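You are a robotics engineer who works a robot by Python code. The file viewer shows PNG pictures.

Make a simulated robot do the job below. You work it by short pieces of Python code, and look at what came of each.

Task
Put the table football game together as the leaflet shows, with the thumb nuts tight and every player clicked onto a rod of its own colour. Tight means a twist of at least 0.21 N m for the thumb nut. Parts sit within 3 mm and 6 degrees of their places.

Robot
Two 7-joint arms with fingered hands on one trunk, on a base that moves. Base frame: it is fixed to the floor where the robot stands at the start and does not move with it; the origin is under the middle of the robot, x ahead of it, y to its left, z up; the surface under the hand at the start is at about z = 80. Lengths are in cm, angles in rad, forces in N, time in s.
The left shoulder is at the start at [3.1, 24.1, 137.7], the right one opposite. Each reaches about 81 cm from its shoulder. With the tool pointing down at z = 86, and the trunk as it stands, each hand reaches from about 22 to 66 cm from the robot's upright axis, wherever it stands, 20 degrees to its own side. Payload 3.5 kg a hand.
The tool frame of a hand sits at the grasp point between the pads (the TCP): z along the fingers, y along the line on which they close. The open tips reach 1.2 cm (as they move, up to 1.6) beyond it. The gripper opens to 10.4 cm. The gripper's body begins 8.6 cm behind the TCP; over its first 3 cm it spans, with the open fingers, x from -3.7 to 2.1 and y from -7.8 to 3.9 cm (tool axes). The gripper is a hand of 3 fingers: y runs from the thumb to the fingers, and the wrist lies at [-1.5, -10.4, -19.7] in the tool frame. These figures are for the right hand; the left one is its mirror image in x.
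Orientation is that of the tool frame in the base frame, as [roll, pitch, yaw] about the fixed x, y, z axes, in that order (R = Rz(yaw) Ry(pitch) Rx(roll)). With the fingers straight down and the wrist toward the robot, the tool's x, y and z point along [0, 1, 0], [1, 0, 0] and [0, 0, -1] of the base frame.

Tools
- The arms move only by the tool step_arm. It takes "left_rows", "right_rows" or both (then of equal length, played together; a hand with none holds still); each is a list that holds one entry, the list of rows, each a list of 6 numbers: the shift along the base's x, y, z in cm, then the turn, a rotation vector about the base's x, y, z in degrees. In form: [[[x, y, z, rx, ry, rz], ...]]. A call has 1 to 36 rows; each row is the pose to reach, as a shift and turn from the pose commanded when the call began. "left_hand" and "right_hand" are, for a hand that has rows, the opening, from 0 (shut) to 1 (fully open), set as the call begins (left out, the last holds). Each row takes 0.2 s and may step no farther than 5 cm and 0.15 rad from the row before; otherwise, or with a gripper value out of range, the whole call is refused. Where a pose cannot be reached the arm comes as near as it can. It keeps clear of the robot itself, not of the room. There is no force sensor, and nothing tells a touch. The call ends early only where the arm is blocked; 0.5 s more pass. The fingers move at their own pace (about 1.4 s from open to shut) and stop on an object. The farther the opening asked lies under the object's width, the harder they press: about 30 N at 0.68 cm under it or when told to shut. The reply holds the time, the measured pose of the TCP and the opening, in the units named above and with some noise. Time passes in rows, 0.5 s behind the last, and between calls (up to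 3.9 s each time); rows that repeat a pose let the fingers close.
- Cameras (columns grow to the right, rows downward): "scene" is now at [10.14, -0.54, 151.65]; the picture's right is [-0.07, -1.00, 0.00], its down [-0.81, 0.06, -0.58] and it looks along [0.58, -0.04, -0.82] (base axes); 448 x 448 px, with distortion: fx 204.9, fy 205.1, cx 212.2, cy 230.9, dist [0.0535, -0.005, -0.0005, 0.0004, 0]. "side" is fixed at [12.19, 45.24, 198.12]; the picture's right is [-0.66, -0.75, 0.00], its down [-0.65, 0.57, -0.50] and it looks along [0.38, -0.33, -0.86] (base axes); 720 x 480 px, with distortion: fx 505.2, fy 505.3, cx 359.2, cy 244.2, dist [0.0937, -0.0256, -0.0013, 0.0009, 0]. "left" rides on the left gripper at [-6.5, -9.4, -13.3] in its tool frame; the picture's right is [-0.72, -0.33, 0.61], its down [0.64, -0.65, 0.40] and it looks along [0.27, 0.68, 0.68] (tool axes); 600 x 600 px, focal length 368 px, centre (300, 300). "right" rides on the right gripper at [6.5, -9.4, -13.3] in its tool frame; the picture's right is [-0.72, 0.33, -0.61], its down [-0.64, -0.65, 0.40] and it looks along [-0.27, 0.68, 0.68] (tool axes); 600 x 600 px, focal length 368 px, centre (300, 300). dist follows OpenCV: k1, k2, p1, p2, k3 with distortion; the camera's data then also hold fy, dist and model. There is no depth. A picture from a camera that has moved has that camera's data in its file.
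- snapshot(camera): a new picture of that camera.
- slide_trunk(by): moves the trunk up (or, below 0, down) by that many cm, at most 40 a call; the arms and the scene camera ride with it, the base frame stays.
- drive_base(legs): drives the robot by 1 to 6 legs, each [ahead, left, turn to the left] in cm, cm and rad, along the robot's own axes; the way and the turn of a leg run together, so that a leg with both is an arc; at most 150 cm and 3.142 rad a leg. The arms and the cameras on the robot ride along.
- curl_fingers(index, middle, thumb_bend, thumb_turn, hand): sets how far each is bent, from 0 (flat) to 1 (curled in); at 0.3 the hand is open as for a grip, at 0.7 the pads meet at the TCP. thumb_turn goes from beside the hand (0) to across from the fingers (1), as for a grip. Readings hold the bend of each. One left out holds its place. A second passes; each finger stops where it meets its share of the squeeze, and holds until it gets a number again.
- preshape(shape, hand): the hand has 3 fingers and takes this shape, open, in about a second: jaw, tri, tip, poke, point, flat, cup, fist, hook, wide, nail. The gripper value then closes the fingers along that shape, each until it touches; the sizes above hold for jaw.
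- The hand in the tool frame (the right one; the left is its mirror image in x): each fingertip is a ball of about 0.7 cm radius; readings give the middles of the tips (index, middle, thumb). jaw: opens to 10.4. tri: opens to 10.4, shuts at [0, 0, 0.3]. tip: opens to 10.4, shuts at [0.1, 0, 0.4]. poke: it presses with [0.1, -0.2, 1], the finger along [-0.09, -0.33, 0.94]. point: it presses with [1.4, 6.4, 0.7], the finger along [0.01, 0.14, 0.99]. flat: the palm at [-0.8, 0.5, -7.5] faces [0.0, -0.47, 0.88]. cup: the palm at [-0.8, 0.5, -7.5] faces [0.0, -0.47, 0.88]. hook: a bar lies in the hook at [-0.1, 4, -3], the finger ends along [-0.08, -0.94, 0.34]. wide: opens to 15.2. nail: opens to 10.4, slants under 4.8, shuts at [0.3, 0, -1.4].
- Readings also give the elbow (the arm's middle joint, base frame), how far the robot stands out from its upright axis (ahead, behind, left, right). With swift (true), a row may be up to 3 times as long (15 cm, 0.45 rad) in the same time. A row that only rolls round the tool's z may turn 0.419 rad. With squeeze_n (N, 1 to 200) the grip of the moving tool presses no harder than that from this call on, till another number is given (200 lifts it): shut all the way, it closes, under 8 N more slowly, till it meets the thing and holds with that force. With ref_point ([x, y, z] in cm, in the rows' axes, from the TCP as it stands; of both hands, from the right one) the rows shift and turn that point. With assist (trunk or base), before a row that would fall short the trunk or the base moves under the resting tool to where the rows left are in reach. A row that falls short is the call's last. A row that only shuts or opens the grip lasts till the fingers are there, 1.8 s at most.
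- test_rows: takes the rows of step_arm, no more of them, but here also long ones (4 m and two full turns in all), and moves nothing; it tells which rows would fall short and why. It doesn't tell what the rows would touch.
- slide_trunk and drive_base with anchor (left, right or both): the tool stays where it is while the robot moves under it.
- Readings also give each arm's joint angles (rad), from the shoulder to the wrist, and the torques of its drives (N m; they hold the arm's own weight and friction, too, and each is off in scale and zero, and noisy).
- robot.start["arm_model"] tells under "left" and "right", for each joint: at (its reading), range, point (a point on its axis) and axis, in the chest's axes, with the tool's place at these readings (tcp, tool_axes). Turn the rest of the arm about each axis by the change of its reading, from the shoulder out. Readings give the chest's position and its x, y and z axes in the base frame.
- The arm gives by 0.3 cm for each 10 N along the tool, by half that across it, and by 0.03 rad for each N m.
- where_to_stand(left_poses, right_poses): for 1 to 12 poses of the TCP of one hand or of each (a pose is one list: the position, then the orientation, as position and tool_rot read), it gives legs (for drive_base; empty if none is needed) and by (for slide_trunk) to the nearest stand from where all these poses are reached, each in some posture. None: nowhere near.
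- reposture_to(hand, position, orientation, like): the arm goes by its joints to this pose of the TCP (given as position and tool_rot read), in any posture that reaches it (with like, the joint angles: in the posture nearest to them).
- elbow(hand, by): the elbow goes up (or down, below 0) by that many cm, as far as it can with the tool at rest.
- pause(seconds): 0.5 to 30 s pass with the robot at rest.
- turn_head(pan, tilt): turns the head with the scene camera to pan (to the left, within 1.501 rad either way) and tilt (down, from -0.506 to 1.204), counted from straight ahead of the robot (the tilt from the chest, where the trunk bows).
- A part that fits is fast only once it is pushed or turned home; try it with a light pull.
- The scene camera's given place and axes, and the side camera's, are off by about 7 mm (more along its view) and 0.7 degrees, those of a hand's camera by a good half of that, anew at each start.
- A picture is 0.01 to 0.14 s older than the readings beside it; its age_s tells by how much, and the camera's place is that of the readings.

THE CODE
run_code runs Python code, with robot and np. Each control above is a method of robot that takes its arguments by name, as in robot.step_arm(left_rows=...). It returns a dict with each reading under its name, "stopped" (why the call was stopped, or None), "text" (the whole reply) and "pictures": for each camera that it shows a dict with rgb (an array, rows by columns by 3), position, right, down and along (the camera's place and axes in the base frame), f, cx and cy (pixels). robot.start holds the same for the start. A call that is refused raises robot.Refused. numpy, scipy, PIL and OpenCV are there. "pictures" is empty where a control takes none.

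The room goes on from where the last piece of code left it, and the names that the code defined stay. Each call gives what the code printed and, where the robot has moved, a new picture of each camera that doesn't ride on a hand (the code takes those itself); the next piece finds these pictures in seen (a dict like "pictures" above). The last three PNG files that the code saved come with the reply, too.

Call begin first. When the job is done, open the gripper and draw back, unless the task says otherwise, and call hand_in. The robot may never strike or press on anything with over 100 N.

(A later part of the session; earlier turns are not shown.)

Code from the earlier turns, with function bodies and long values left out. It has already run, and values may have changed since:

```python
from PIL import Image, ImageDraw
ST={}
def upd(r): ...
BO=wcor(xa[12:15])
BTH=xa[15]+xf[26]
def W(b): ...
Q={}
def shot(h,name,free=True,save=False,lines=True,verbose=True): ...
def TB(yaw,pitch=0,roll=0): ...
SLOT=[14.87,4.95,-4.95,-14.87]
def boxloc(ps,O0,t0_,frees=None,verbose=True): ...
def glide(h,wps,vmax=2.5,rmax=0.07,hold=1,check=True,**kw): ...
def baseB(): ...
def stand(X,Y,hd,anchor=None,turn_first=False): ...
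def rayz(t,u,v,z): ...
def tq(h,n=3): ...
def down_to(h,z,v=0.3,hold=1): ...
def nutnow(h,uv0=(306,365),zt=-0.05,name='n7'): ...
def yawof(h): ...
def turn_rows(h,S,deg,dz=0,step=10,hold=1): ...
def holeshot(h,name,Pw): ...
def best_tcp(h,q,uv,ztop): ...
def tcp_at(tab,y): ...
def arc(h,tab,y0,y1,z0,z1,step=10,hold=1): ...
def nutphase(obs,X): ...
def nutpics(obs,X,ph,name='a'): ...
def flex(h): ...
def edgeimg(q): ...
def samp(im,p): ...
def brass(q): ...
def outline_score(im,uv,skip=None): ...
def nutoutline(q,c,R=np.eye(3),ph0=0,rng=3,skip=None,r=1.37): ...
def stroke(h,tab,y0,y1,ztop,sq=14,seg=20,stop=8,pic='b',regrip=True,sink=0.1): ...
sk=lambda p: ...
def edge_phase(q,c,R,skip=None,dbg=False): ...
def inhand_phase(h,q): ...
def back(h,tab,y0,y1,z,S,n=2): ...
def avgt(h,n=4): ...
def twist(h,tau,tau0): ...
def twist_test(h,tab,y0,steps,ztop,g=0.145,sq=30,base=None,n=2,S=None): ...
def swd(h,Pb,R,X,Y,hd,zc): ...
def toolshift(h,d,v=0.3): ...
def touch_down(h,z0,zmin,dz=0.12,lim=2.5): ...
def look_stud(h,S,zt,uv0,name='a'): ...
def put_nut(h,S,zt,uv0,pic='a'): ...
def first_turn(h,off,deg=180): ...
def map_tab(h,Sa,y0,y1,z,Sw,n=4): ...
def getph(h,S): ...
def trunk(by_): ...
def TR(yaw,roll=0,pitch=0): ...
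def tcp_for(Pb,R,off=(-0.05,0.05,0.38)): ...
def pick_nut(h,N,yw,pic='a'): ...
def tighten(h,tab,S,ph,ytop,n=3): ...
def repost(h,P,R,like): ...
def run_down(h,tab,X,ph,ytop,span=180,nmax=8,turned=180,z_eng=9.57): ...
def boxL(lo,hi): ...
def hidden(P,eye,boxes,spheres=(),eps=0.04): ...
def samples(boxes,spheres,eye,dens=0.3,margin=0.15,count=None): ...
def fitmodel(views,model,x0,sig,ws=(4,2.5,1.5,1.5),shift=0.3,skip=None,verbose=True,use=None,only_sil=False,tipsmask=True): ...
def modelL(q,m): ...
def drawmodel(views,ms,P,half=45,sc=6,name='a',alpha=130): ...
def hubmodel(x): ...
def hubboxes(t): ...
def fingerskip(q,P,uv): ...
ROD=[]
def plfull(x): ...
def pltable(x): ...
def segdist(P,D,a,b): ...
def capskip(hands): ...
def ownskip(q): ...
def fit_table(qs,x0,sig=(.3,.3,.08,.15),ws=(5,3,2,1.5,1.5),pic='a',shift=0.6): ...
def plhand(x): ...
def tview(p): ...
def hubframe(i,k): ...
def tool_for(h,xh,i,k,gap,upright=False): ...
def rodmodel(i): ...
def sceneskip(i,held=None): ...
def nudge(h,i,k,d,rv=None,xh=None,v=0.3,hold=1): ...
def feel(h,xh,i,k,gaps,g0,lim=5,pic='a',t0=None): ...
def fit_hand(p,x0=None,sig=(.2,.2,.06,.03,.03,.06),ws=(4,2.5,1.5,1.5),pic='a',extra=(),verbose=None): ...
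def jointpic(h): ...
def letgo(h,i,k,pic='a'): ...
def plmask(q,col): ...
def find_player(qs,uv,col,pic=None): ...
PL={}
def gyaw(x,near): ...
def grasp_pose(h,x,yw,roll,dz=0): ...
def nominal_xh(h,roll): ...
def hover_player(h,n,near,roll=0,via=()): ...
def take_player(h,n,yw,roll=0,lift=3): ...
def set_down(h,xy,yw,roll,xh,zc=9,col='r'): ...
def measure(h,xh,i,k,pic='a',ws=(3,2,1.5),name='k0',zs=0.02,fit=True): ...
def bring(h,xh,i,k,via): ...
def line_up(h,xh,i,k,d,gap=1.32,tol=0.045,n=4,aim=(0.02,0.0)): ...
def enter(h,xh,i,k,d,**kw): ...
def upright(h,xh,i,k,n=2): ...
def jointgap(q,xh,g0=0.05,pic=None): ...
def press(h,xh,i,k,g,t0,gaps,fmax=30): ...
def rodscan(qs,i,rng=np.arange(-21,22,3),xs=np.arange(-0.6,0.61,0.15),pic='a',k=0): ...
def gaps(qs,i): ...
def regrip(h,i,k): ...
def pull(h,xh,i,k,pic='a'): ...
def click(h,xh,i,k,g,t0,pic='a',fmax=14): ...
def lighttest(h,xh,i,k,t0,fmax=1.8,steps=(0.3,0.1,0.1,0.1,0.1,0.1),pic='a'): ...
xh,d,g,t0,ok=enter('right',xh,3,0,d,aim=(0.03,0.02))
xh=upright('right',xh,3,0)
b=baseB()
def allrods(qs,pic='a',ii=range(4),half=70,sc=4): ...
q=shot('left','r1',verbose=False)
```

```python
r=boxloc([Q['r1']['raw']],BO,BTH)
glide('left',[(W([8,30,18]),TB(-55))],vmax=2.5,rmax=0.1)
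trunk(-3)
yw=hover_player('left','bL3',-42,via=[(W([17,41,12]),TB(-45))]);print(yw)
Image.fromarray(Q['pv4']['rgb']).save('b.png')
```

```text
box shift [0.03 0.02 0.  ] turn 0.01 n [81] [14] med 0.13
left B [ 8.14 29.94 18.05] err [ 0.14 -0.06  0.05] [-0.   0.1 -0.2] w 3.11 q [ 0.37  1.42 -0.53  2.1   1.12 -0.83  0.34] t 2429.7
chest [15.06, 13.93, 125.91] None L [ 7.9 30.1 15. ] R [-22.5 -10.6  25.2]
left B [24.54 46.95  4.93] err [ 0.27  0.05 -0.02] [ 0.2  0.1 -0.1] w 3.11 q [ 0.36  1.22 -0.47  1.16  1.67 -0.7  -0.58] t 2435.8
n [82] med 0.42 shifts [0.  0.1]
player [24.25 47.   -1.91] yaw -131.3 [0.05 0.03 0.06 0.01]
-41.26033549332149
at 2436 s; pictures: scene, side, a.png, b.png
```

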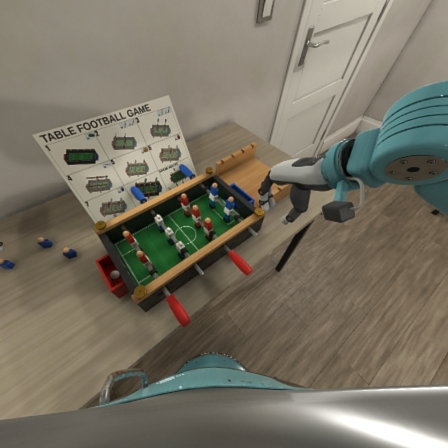

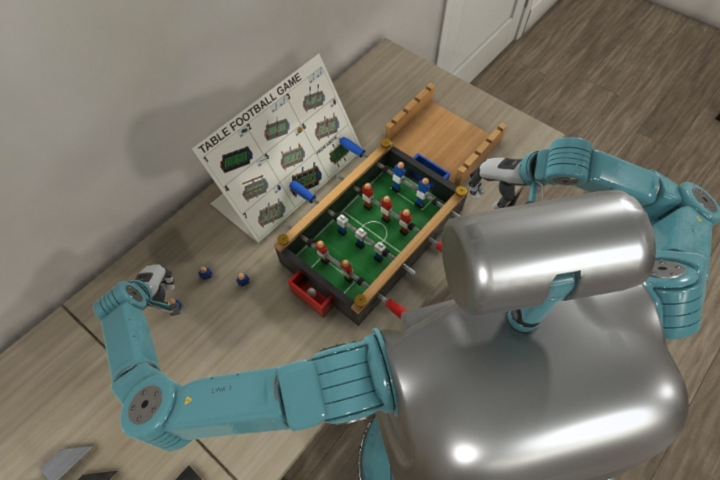

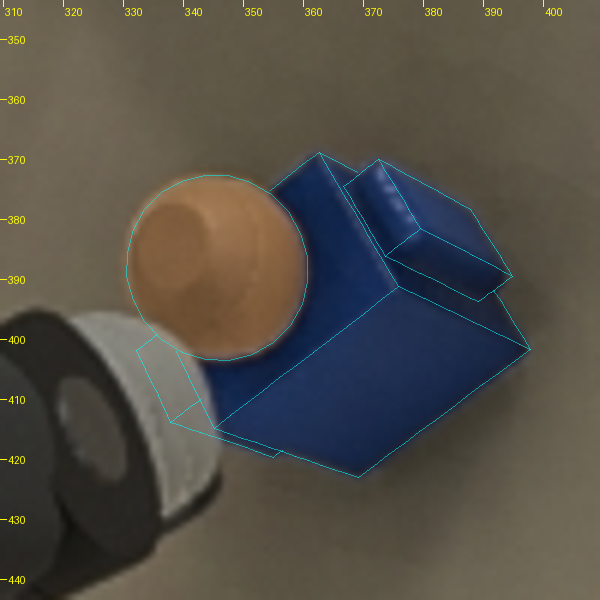

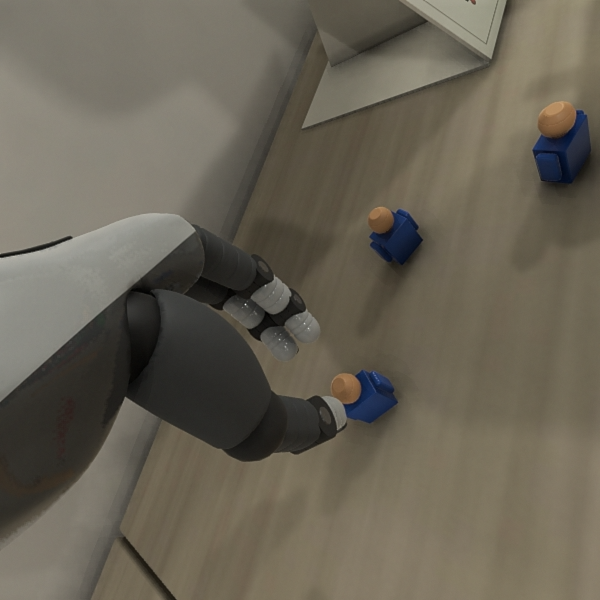

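```python
xh=take_player('left','bL3',yw,0)
xh,d=bring('left',xh,1,2,via=[(W([12,33,15.5]),TB(-60)),(W([6,17,15.5]),TB(-82))])
```

```text
left B [24.32 46.83  0.04] err [-0.01 -0.1   0.09] [ 0.1 -0.   0.1] w 3.11 q [ 0.38  1.09 -0.48  1.01  1.65 -0.66 -0.69] t 2437.8
off [ 0.05 -0.04 -0.04] 0.7
[[-0.9, 1.21, 0.41], [0.88, 1.14, 0.27], [-0.02, -1.32, 0.17]]
in hand [0.11 0.01 1.79] [ 0.6  1.5 -1.1]
left B [ 6.2   4.43 10.92] err [ 0.   -0.19  0.01] [-0.  -0.   0.4] w 1.04 q [ 0.96  0.48 -0.83  1.4   1.12 -1.22 -0.37] t 2452.1
in hand [ 0.1  -0.04  1.78] [ 1.3  0.8 -1.2] rod [0.03 4.95] spin 5.2 | off [-0.05 -0.02  2.52] gap0 2.50 deg [-0.3  0.7  0.6]
at 2452 s; pictures: scene, side, b.png, a.png
```

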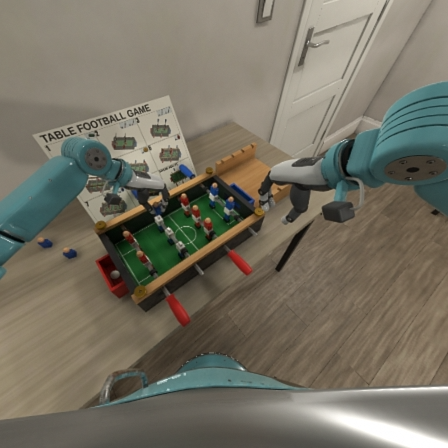

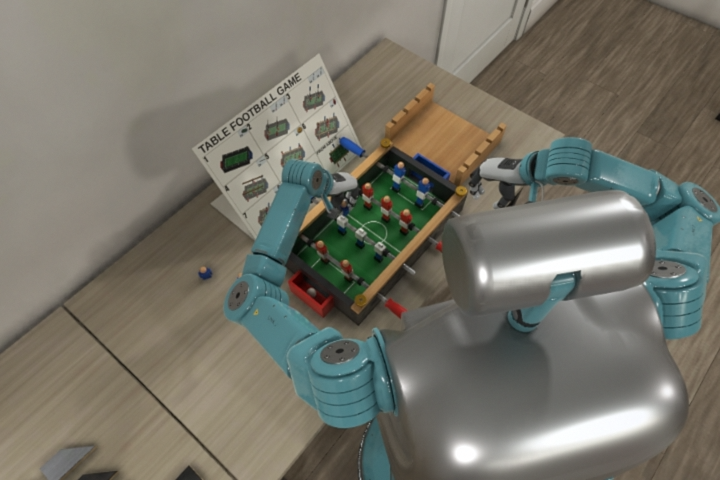

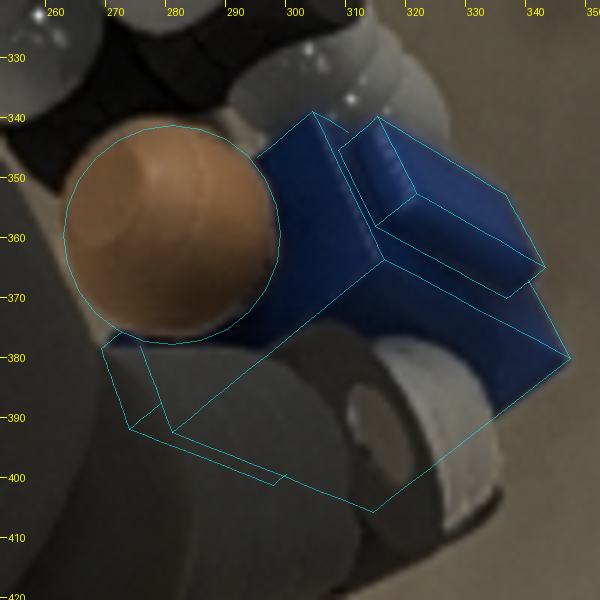

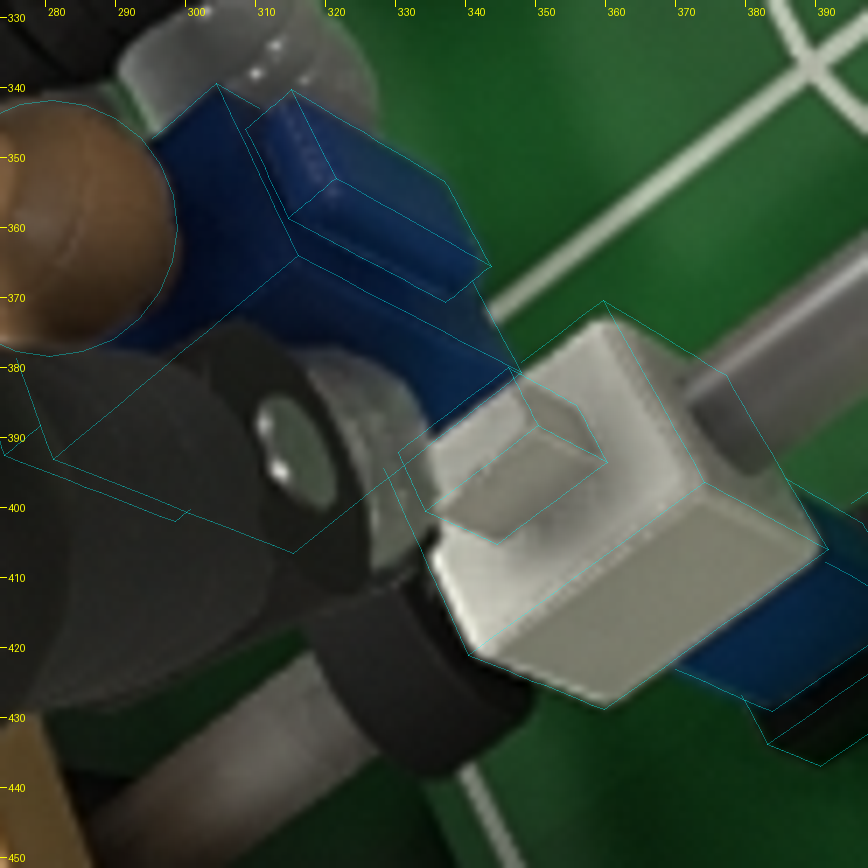

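```python
xh,d,g,t0,ok=enter('left',xh,1,2,d)
if ok:
    xh=click('left',xh,1,2,g,t0,pic='b')
    lighttest('left',xh,1,2,t0,pic='c')
```

```text
in hand [ 0.12 -0.03  1.78] [1.2 0.9 0.2] rod [0.03 4.95] spin 5.1 | off [0.04 0.01 1.45] gap0 1.47 deg [-0.4  0.6 -0.9]
in hand [ 0.11 -0.03  1.78] [1.  1.  0.3] rod [0.02 4.96] spin 5.1 | off [ 0.03 -0.01  1.35] gap0 1.39 deg [-0.6  0.5 -0.9]
cmd gap 1.1 F [-0.2 -0.6 -0.4] in hand [ 0.12 -0.02  1.78] [1.1 1.1 0.6] rod [0.02 4.96] spin 5.1 | off [ 0.05 -0.03  1.09] gap0 1.16 deg [-0.6  0.3 -1.2]
cmd gap 0.92 F [-0.2 -0.6 -1.2] in hand [ 0.12 -0.02  1.78] [1.1 1.  0.6] rod [0.02 4.96] spin 5.1 | off [ 0.04 -0.05  0.87] gap0 0.95 deg [-0.5  0.4 -1.2]
cmd gap 0.74 F [0.5 1.1 0.6] in hand [ 0.13 -0.02  1.78] [1.  1.3 0.4] rod [0.03 4.96] spin 5.4 | off [ 0.07 -0.02  0.78] gap0 0.85 deg [-0.9  0.1 -1. ]
cmd gap 0.5 F [-0.1 -0.2 -0.7] in hand [ 0.12 -0.02  1.78] [1.2 0.8 0.3] rod [0.03 4.96] spin 4.5 | off [ 0.08 -0.02  0.53] gap0 0.60 deg [ 0.2  0.6 -1. ]
cmd gap 0.25 F [0.2 0.4 0.3] in hand [ 0.12 -0.03  1.78] [1.1 0.9 0.1] rod [0.03 4.95] spin 5.2 | off [ 0.07 -0.02  0.28] gap0 0.35 deg [-0.6  0.5 -0.8]
ENTERED
press [(0.05, -2.5, [-0.0, -0.0, -0.12]), (-0.15, -1.7, [-0.04, -0.03, -0.36]), (-0.35, -6.3, [-0.06, -0.03, -0.4]), (-0.55, -6.7, [-0.06, -0.02, -0.41]), (-0.75, -11.9, [-0.05, -0.07, -0.44]), (-0.95, -13.8, [-0.04, -0.07, -0.46]), (-1.15, -15.3, [-0.05, -0.05, -0.48])]
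lift 0.16 gap 0.03 -> 0.01 F [-0.3  0.4  1.1]
pull (cmd, lift, gap, F) [(0.0, 0.0, 0.02), (0.3, 0.03, 0.03, 1.7), (0.4, 0.18, 0.02, 1.9)]
at 2484 s; pictures: scene, side, a.png, b.png, c.png
```

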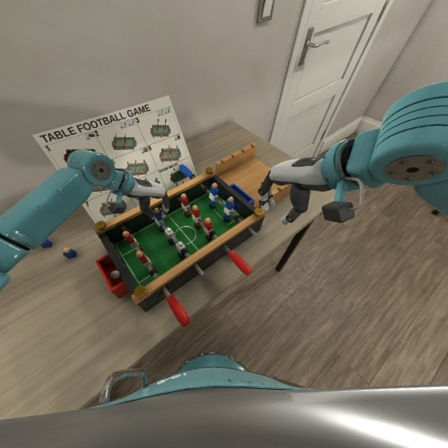

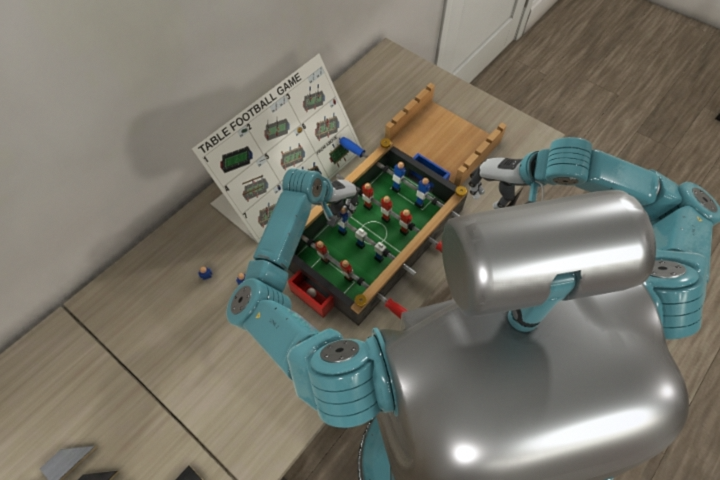

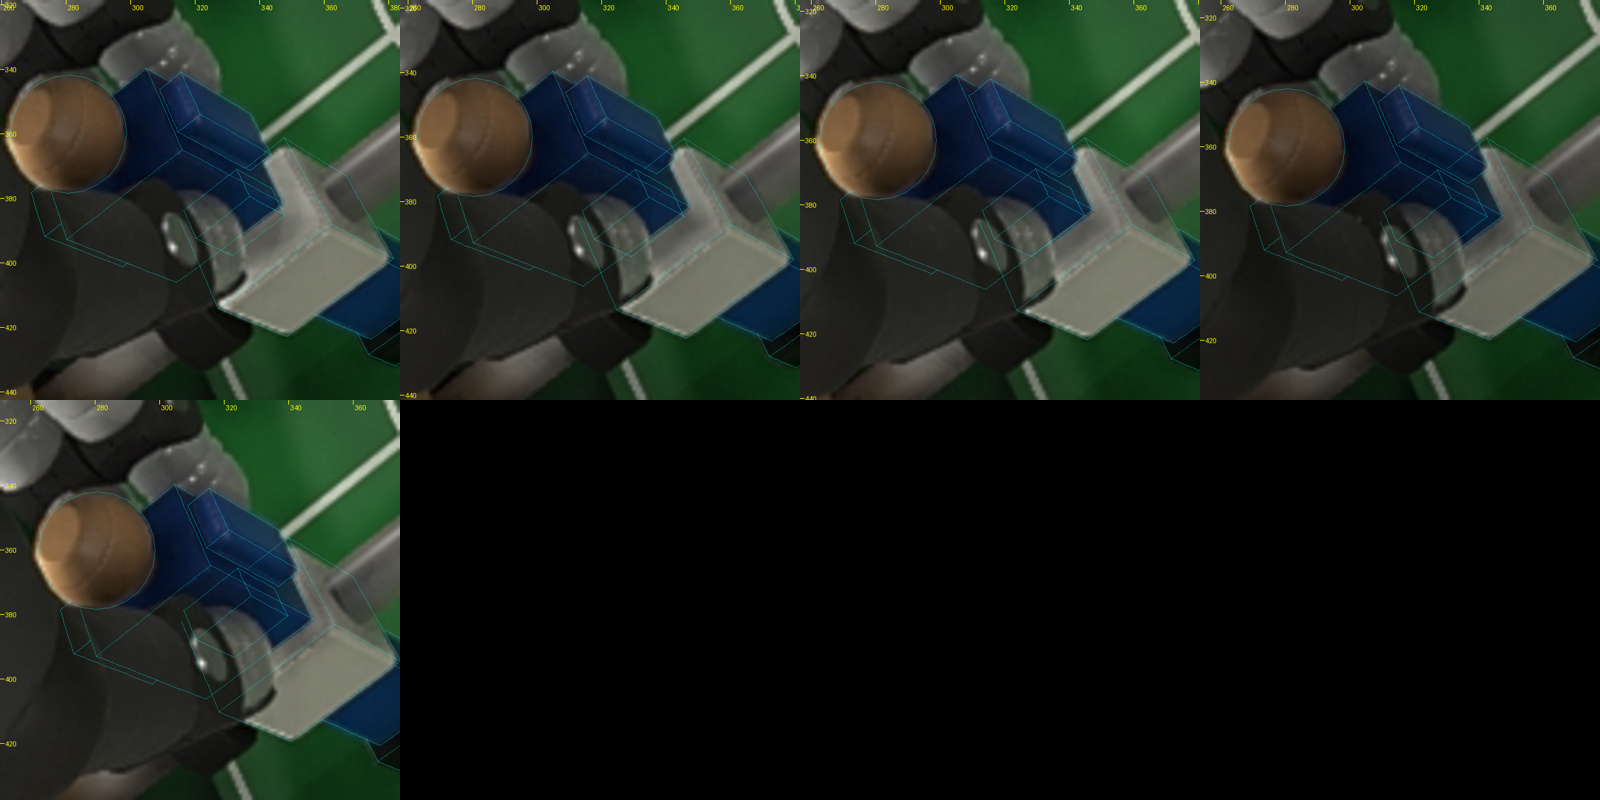

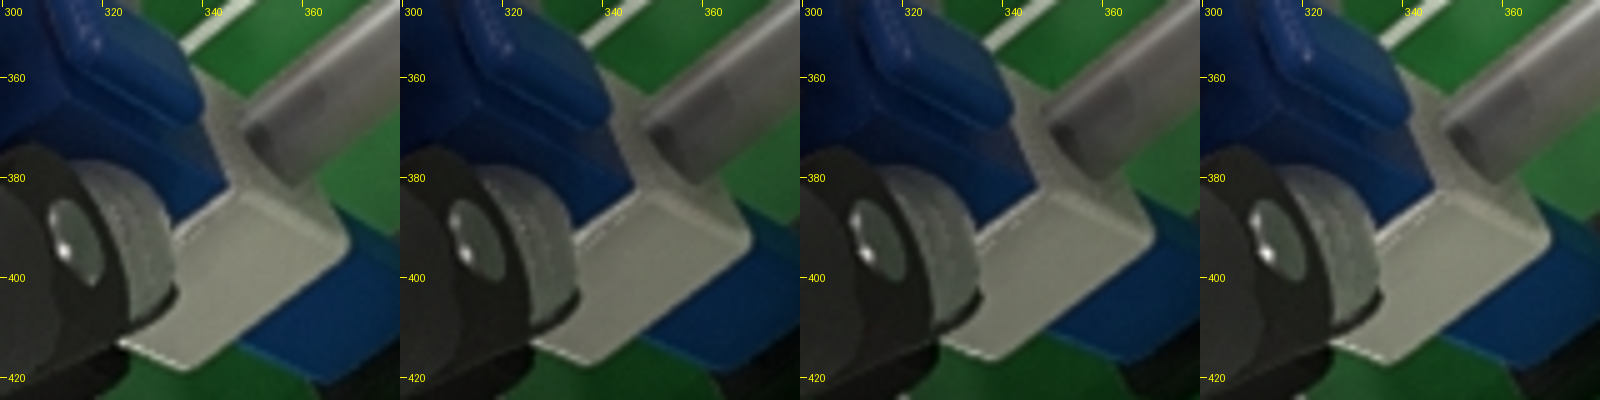

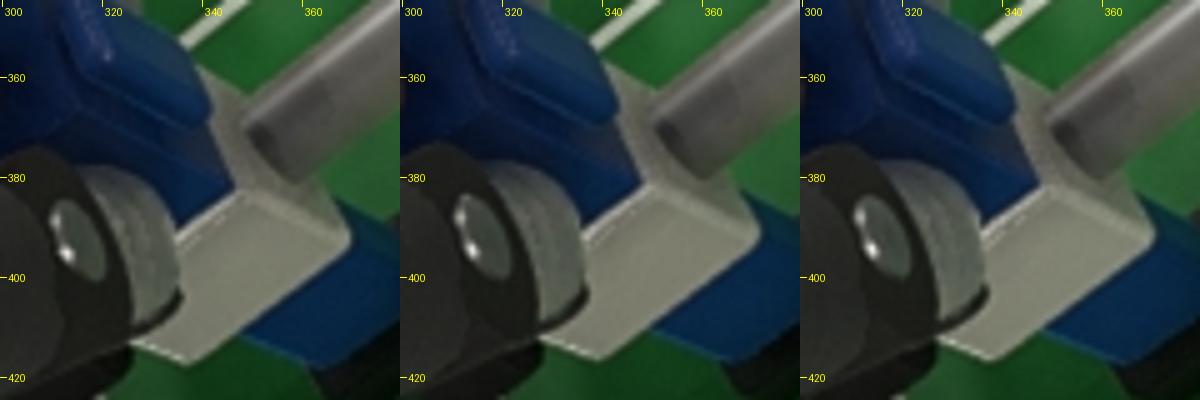

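```python
xh=upright('left',xh,1,2); letgo('left',1,2,pic='c')
v=gaps([Q['k1']],1)
down_to('left',15.5,2)
yw=hover_player('left','bL2',-30,via=[(W([6,17,15.5]),TB(-80)),(W([15,34,15.5]),TB(-45))]);print(yw)
Image.fromarray(Q['pv4']['rgb']).save('b.png')
```

```text
in hand [ 0.09 -0.02  1.78] [1.2 1.8 0.3] rod [-0.03  4.96] spin 4.2 | off [ 0.08 -0.03 -0.1 ] gap0 -0.01 deg [ 0.4 -0.4 -0.9]
in hand [0.1  0.01 1.77] [1.1 2.2 1. ] rod [-0.06  4.97] spin 0.2 | off [ 0.09 -0.07 -0.11] gap0 0.03 deg [ 0.1 -0.7 -2. ]
rod 1 [-0.05  4.97  5.6   0.01  6.21] spin 0.3
rod 1 [-0.05  4.97  5.59  0.    6.21] spin 0.3 gaps {2: np.float64(0.04)} sd [0.02]
left B [25.06 36.51  4.99] err [-0.03 -0.02  0.04] [ 0.   0.  -0.3] w 3.19 q [ 0.51  1.02 -0.5   1.32  1.   -0.8   0.15] t 2497.9
n [80] med 0.44 shifts [0.1 0.1]
player [25.05 36.57 -1.9 ] yaw -118.8 [0.05 0.03 0.06 0.01]
-28.827142660856524
at 2498 s; pictures: scene, side, c.png, a.png, b.png
```

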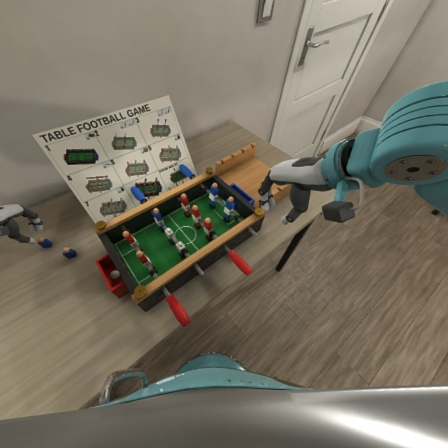

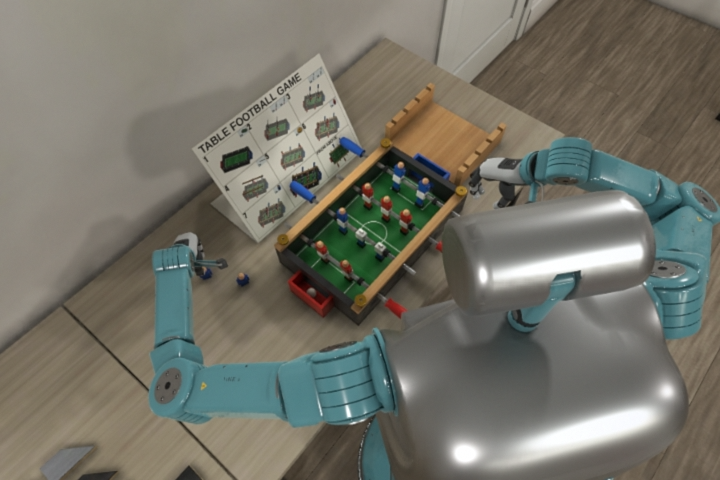

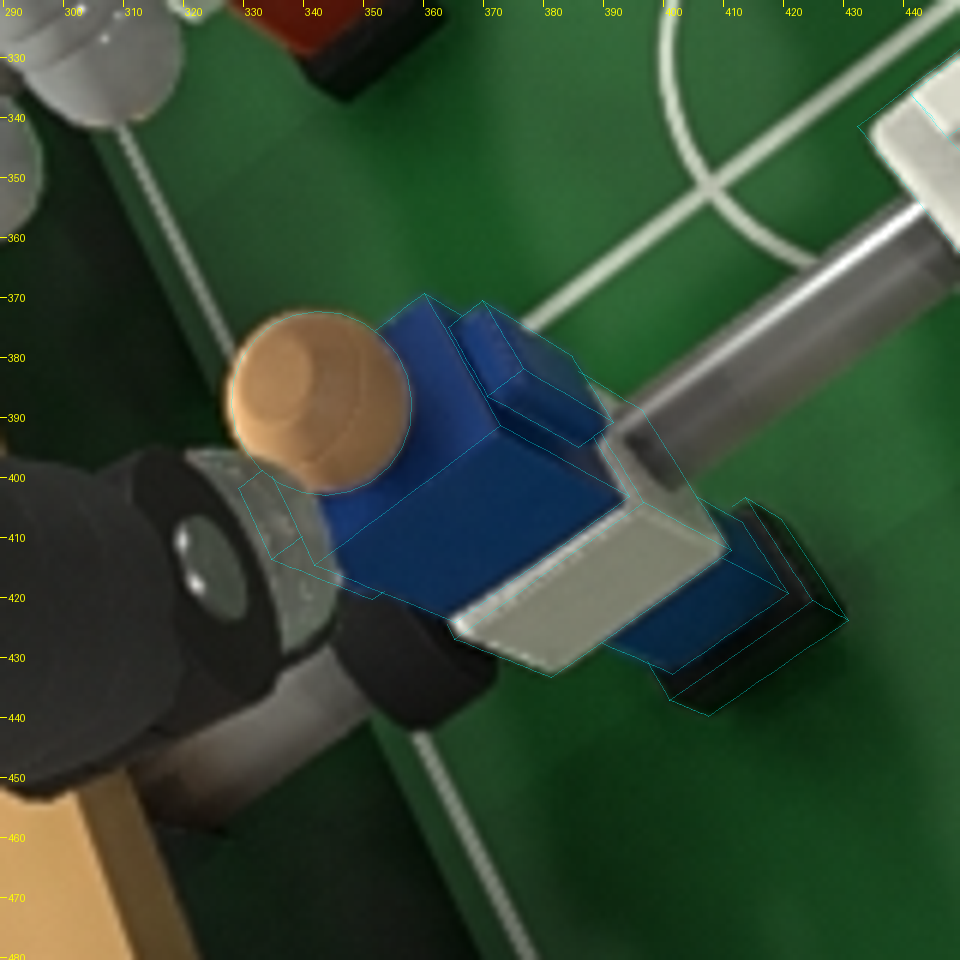

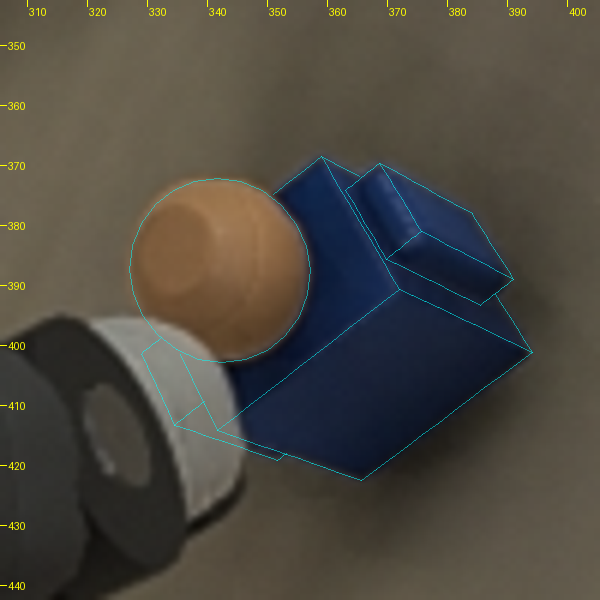

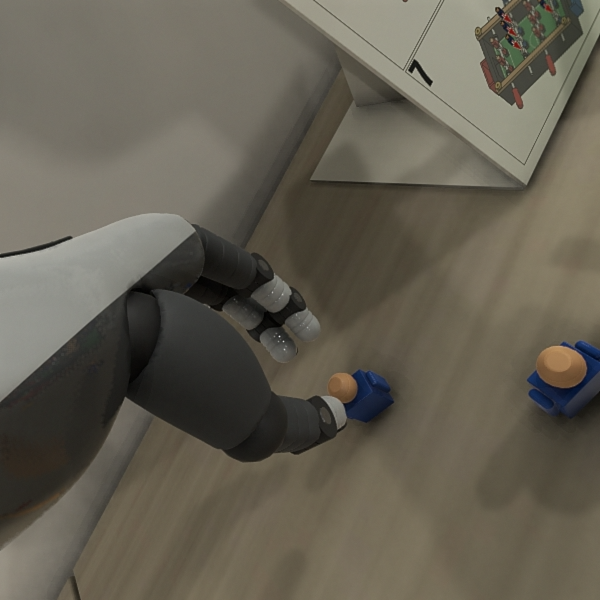

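```python
xh=take_player('left','bL2',yw,0)
xh,d=bring('left',xh,1,1,via=[(W([12,32,15.5]),TB(-55)),(W([1,17,15.5]),TB(-82))])
```

```text
left B [25.14 36.46 -0.05] err [ 0.   -0.07  0.  ] [ 0.   0.1 -0.1] w 3.19 q [ 0.51  0.92 -0.52  1.18  0.97 -0.7   0.1 ] t 2500.0
off [-0.04  0.03 -0.04] -0.7
[[-0.96, 1.22, 0.37], [0.68, 1.24, 0.42], [-0.1, -1.41, 0.17]]
in hand [-0.03 -0.    1.78] [0.8 0.  1.4]
left B [-0.17  4.99 11.02] err [-0.14  0.03  0.1 ] [0.2 0.2 0. ] w 1.22 q [ 0.82  0.55 -0.83  1.73  0.97 -1.19 -0.12] t 2514.2
in hand [-0.04 -0.06  1.78] [ 1.5  0.6 -1.9] rod [-0.05  4.97] spin 0.6 | off [-0.02  0.02  2.57] gap0 2.53 deg [ 0.8 -0.3  3.4]
at 2514 s; pictures: scene, side, b.png, a.png
```

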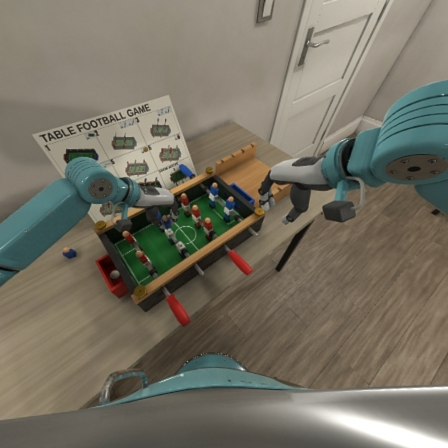

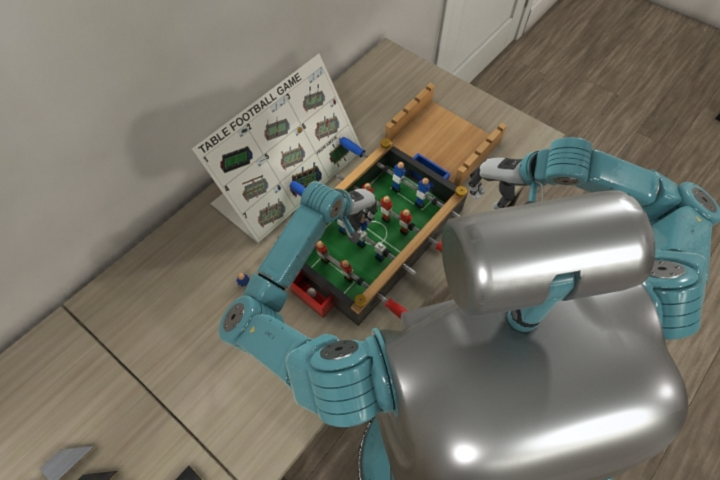

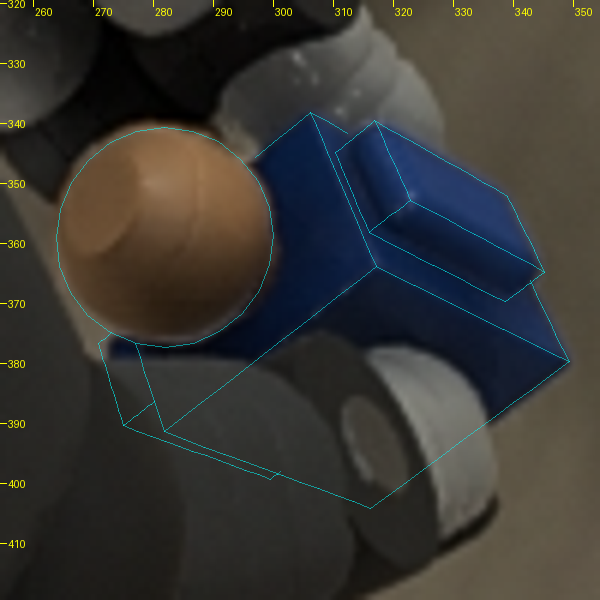

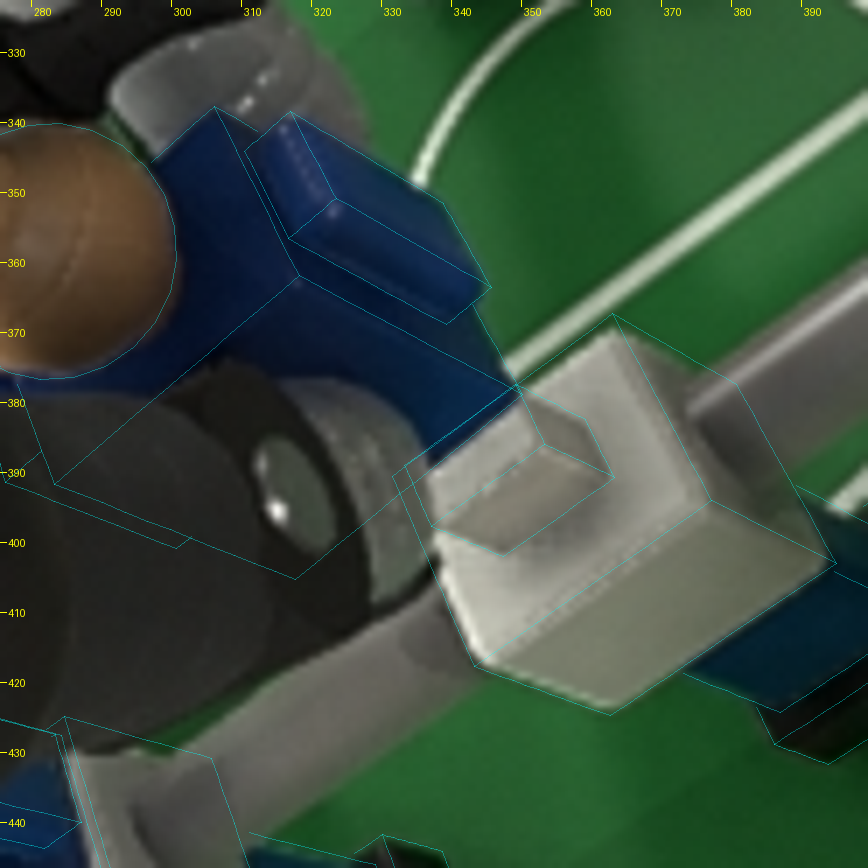

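```python
xh,d,g,t0,ok=enter('left',xh,1,1,d)
if ok:
    xh=click('left',xh,1,1,g,t0,pic='b')
    lighttest('left',xh,1,1,t0,pic='c')
```

```text
in hand [-0.04 -0.08  1.77] [ 1.9  0.8 -2.5] rod [-0.05  4.97] spin 0.6 | off [0.02 0.09 1.38] gap0 1.31 deg [ 1.1 -0.5  3.9]
in hand [ 0.04 -0.07  1.77] [ 3.1  1.4 -2.3] rod [-0.05  4.98] spin 0.5 | off [ 0.07 -0.11  1.25] gap0 1.42 deg [ 1.6 -1.1  0.8]
in hand [ 0.04 -0.07  1.77] [ 3.2  1.4 -2.4] rod [-0.04  4.99] spin 0.3 | off [ 0.07 -0.    1.35] gap0 1.40 deg [ 0.8 -0.2  0.5]
in hand [ 0.04 -0.08  1.77] [ 2.8  1.4 -1.7] rod [-0.04  4.99] spin 0.4 | off [0.05 0.02 1.23] gap0 1.24 deg [ 0.3 -0.2 -0.2]
cmd gap 1.1 F [-0.1  0.4 -0.3] in hand [ 0.06 -0.1   1.77] [ 2.5  0.7 -2.1] rod [-0.05  4.98] spin 0.3 | off [0.02 0.06 1.13] gap0 1.09 deg [0.1 0.4 0.2]
cmd gap 0.92 F [-0.4  1.   0.5] in hand [ 0.06 -0.1   1.78] [ 2.7  0.6 -2.1] rod [-0.05  4.99] spin 0.3 | off [0.1  0.04 0.91] gap0 0.93 deg [0.3 0.6 0.2]
cmd gap 0.74 F [-0.4  0.2 -2.1] in hand [ 0.07 -0.07  1.77] [ 2.   0.9 -2.4] rod [-0.05  4.99] spin -0.2 | off [0.09 0.01 0.8 ] gap0 0.85 deg [0.1 0.3 0.5]
cmd gap 0.5 F [-0.5 -0.5  0.3] in hand [ 0.08 -0.09  1.77] [ 2.5  0.5 -1.7] rod [-0.06  4.94] spin 1.0 | off [0.1  0.15 0.56] gap0 0.47 deg [-0.6  0.6 -0.2]
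cmd gap 0.25 F [-0.5 -1.1 -1.6] in hand [ 0.08 -0.08  1.78] [ 2.5  0.3 -1.7] rod [-0.06  4.94] spin 1.4 | off [0.1  0.14 0.36] gap0 0.27 deg [-1.   0.9 -0.2]
ENTERED
press [(0.05, -1.9, [0.0, -0.02, -0.18]), (-0.15, -1.0, [-0.03, -0.01, -0.42]), (-0.35, -3.9, [-0.02, -0.07, -0.45]), (-0.55, -7.5, [-0.0, -0.06, -0.48]), (-0.75, -11.2, [0.02, -0.04, -0.5]), (-0.95, -11.9, [0.01, -0.02, -0.52]), (-1.15, -15.3, [0.01, -0.05, -0.56])]
lift 0.04 gap 0.01 -> 0.02 F [-0.3  0.3  0.5]
pull (cmd, lift, gap, F) [(0.0, 0.0, 0.03), (0.3, 0.04, -0.01, 0.7), (0.4, 0.2, -0.27, 1.7), (0.5, 0.23, -0.05, 0.6), (0.6, 0.35, 0.05, 2.3)]
at 2554 s; pictures: scene, side, a.png, b.png, c.png
```

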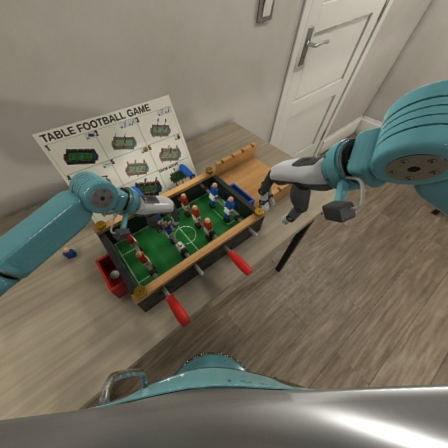

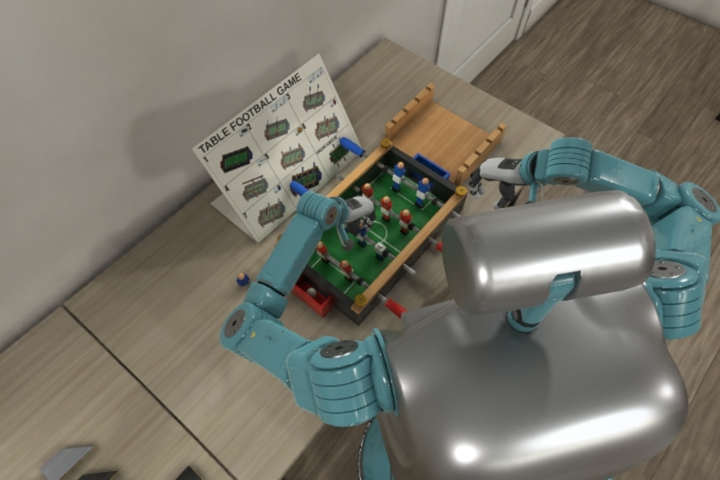

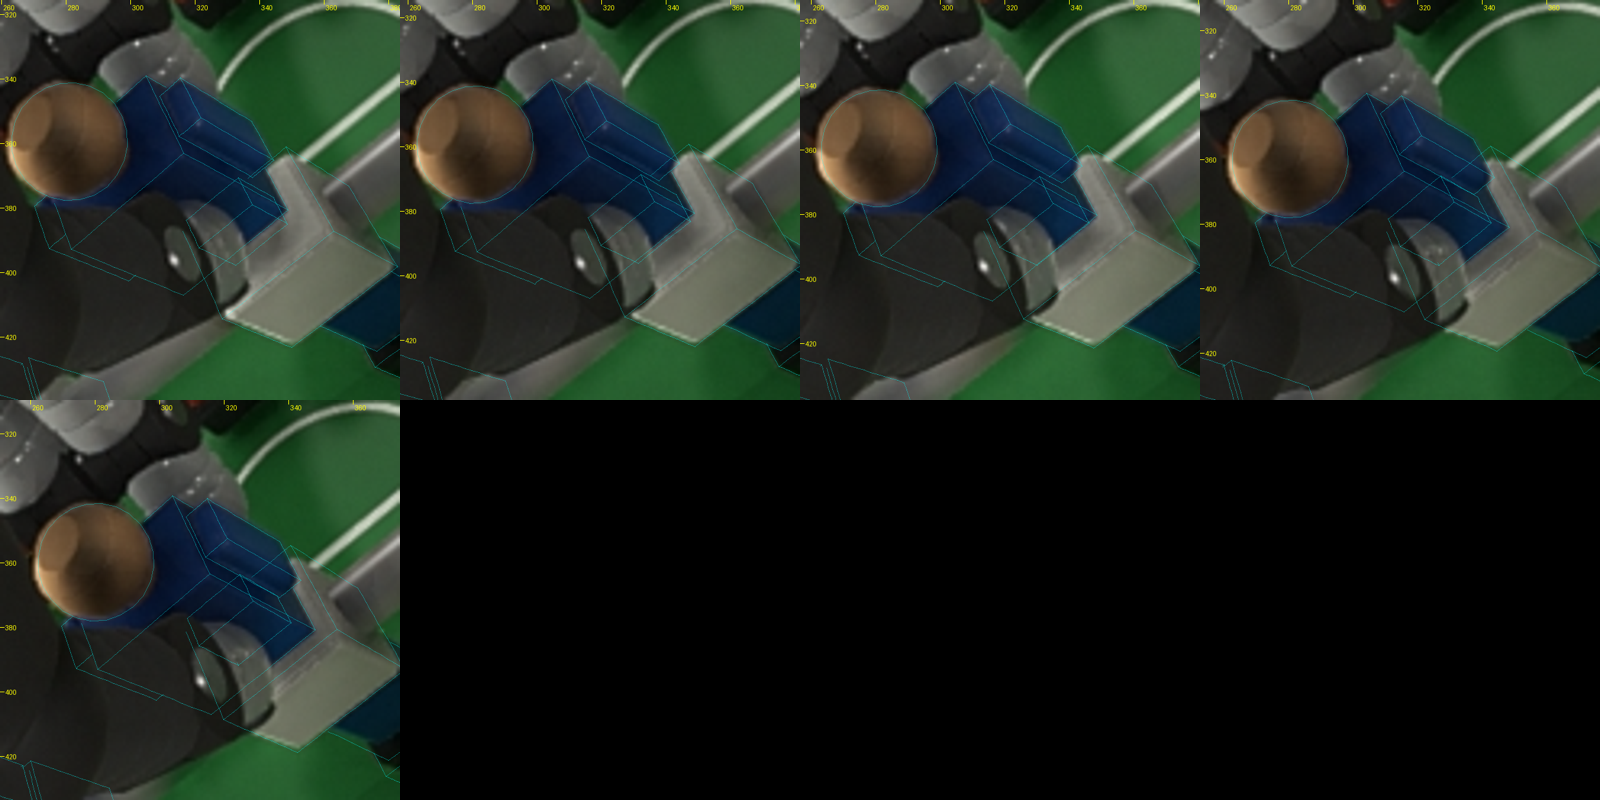

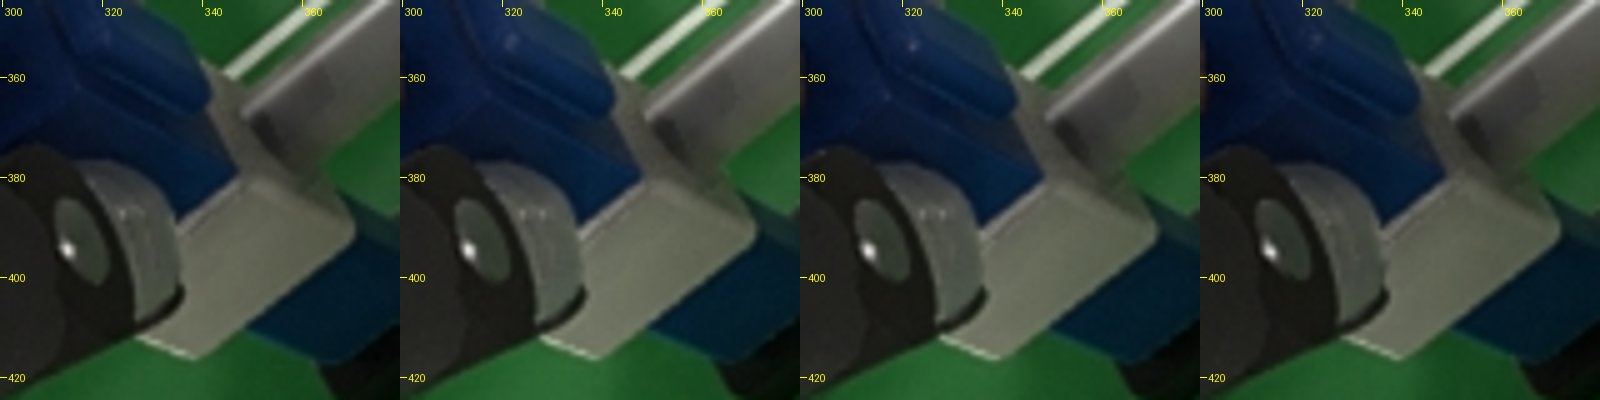

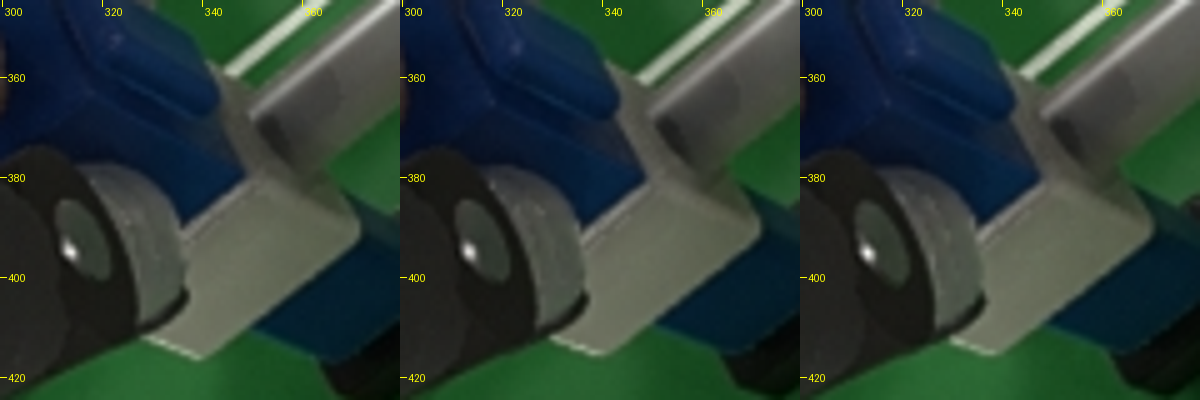

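```python
xh=upright('left',xh,1,1); letgo('left',1,1,pic='c')
v=gaps([Q['k1']],1)
down_to('left',15.5,2)
yw=hover_player('left','bL1',-18,via=[(W([2,17,15.5]),TB(-75)),(W([11,31,15.5]),TB(-35))]);print(yw)
Image.fromarray(Q['pv4']['rgb']).save('b.png')
```

```text
in hand [ 0.07 -0.05  1.78] [ 0.1  1.1 -2.8] rod [-0.05  4.95] spin 1.8 | off [ 0.08  0.09 -0.12] gap0 -0.16 deg [-4.   0.1  1. ]
rod 1 [-0.05  4.95  5.62 -0.02  6.18] spin -1.2
rod 1 [-0.06  4.96  5.61 -0.03  6.17] spin -1.7 gaps {1: np.float64(0.15), 2: np.float64(0.05)} sd [0.04 0.2 ]
left B [16.59 31.71  4.84] err [ 0.05  0.02 -0.11] [-0.   0.1 -0.2] w 3.11 q [ 0.32  1.03 -0.48  1.78  0.54 -1.03  0.85] t 2566.1
n [79] med 0.36 shifts [0.1 0. ]
player [16.47 31.8  -1.9 ] yaw 72.0 [0.05 0.04 0.06 0.01]
-17.999105566268696
at 2566 s; pictures: scene, side, c.png, a.png, b.png
```

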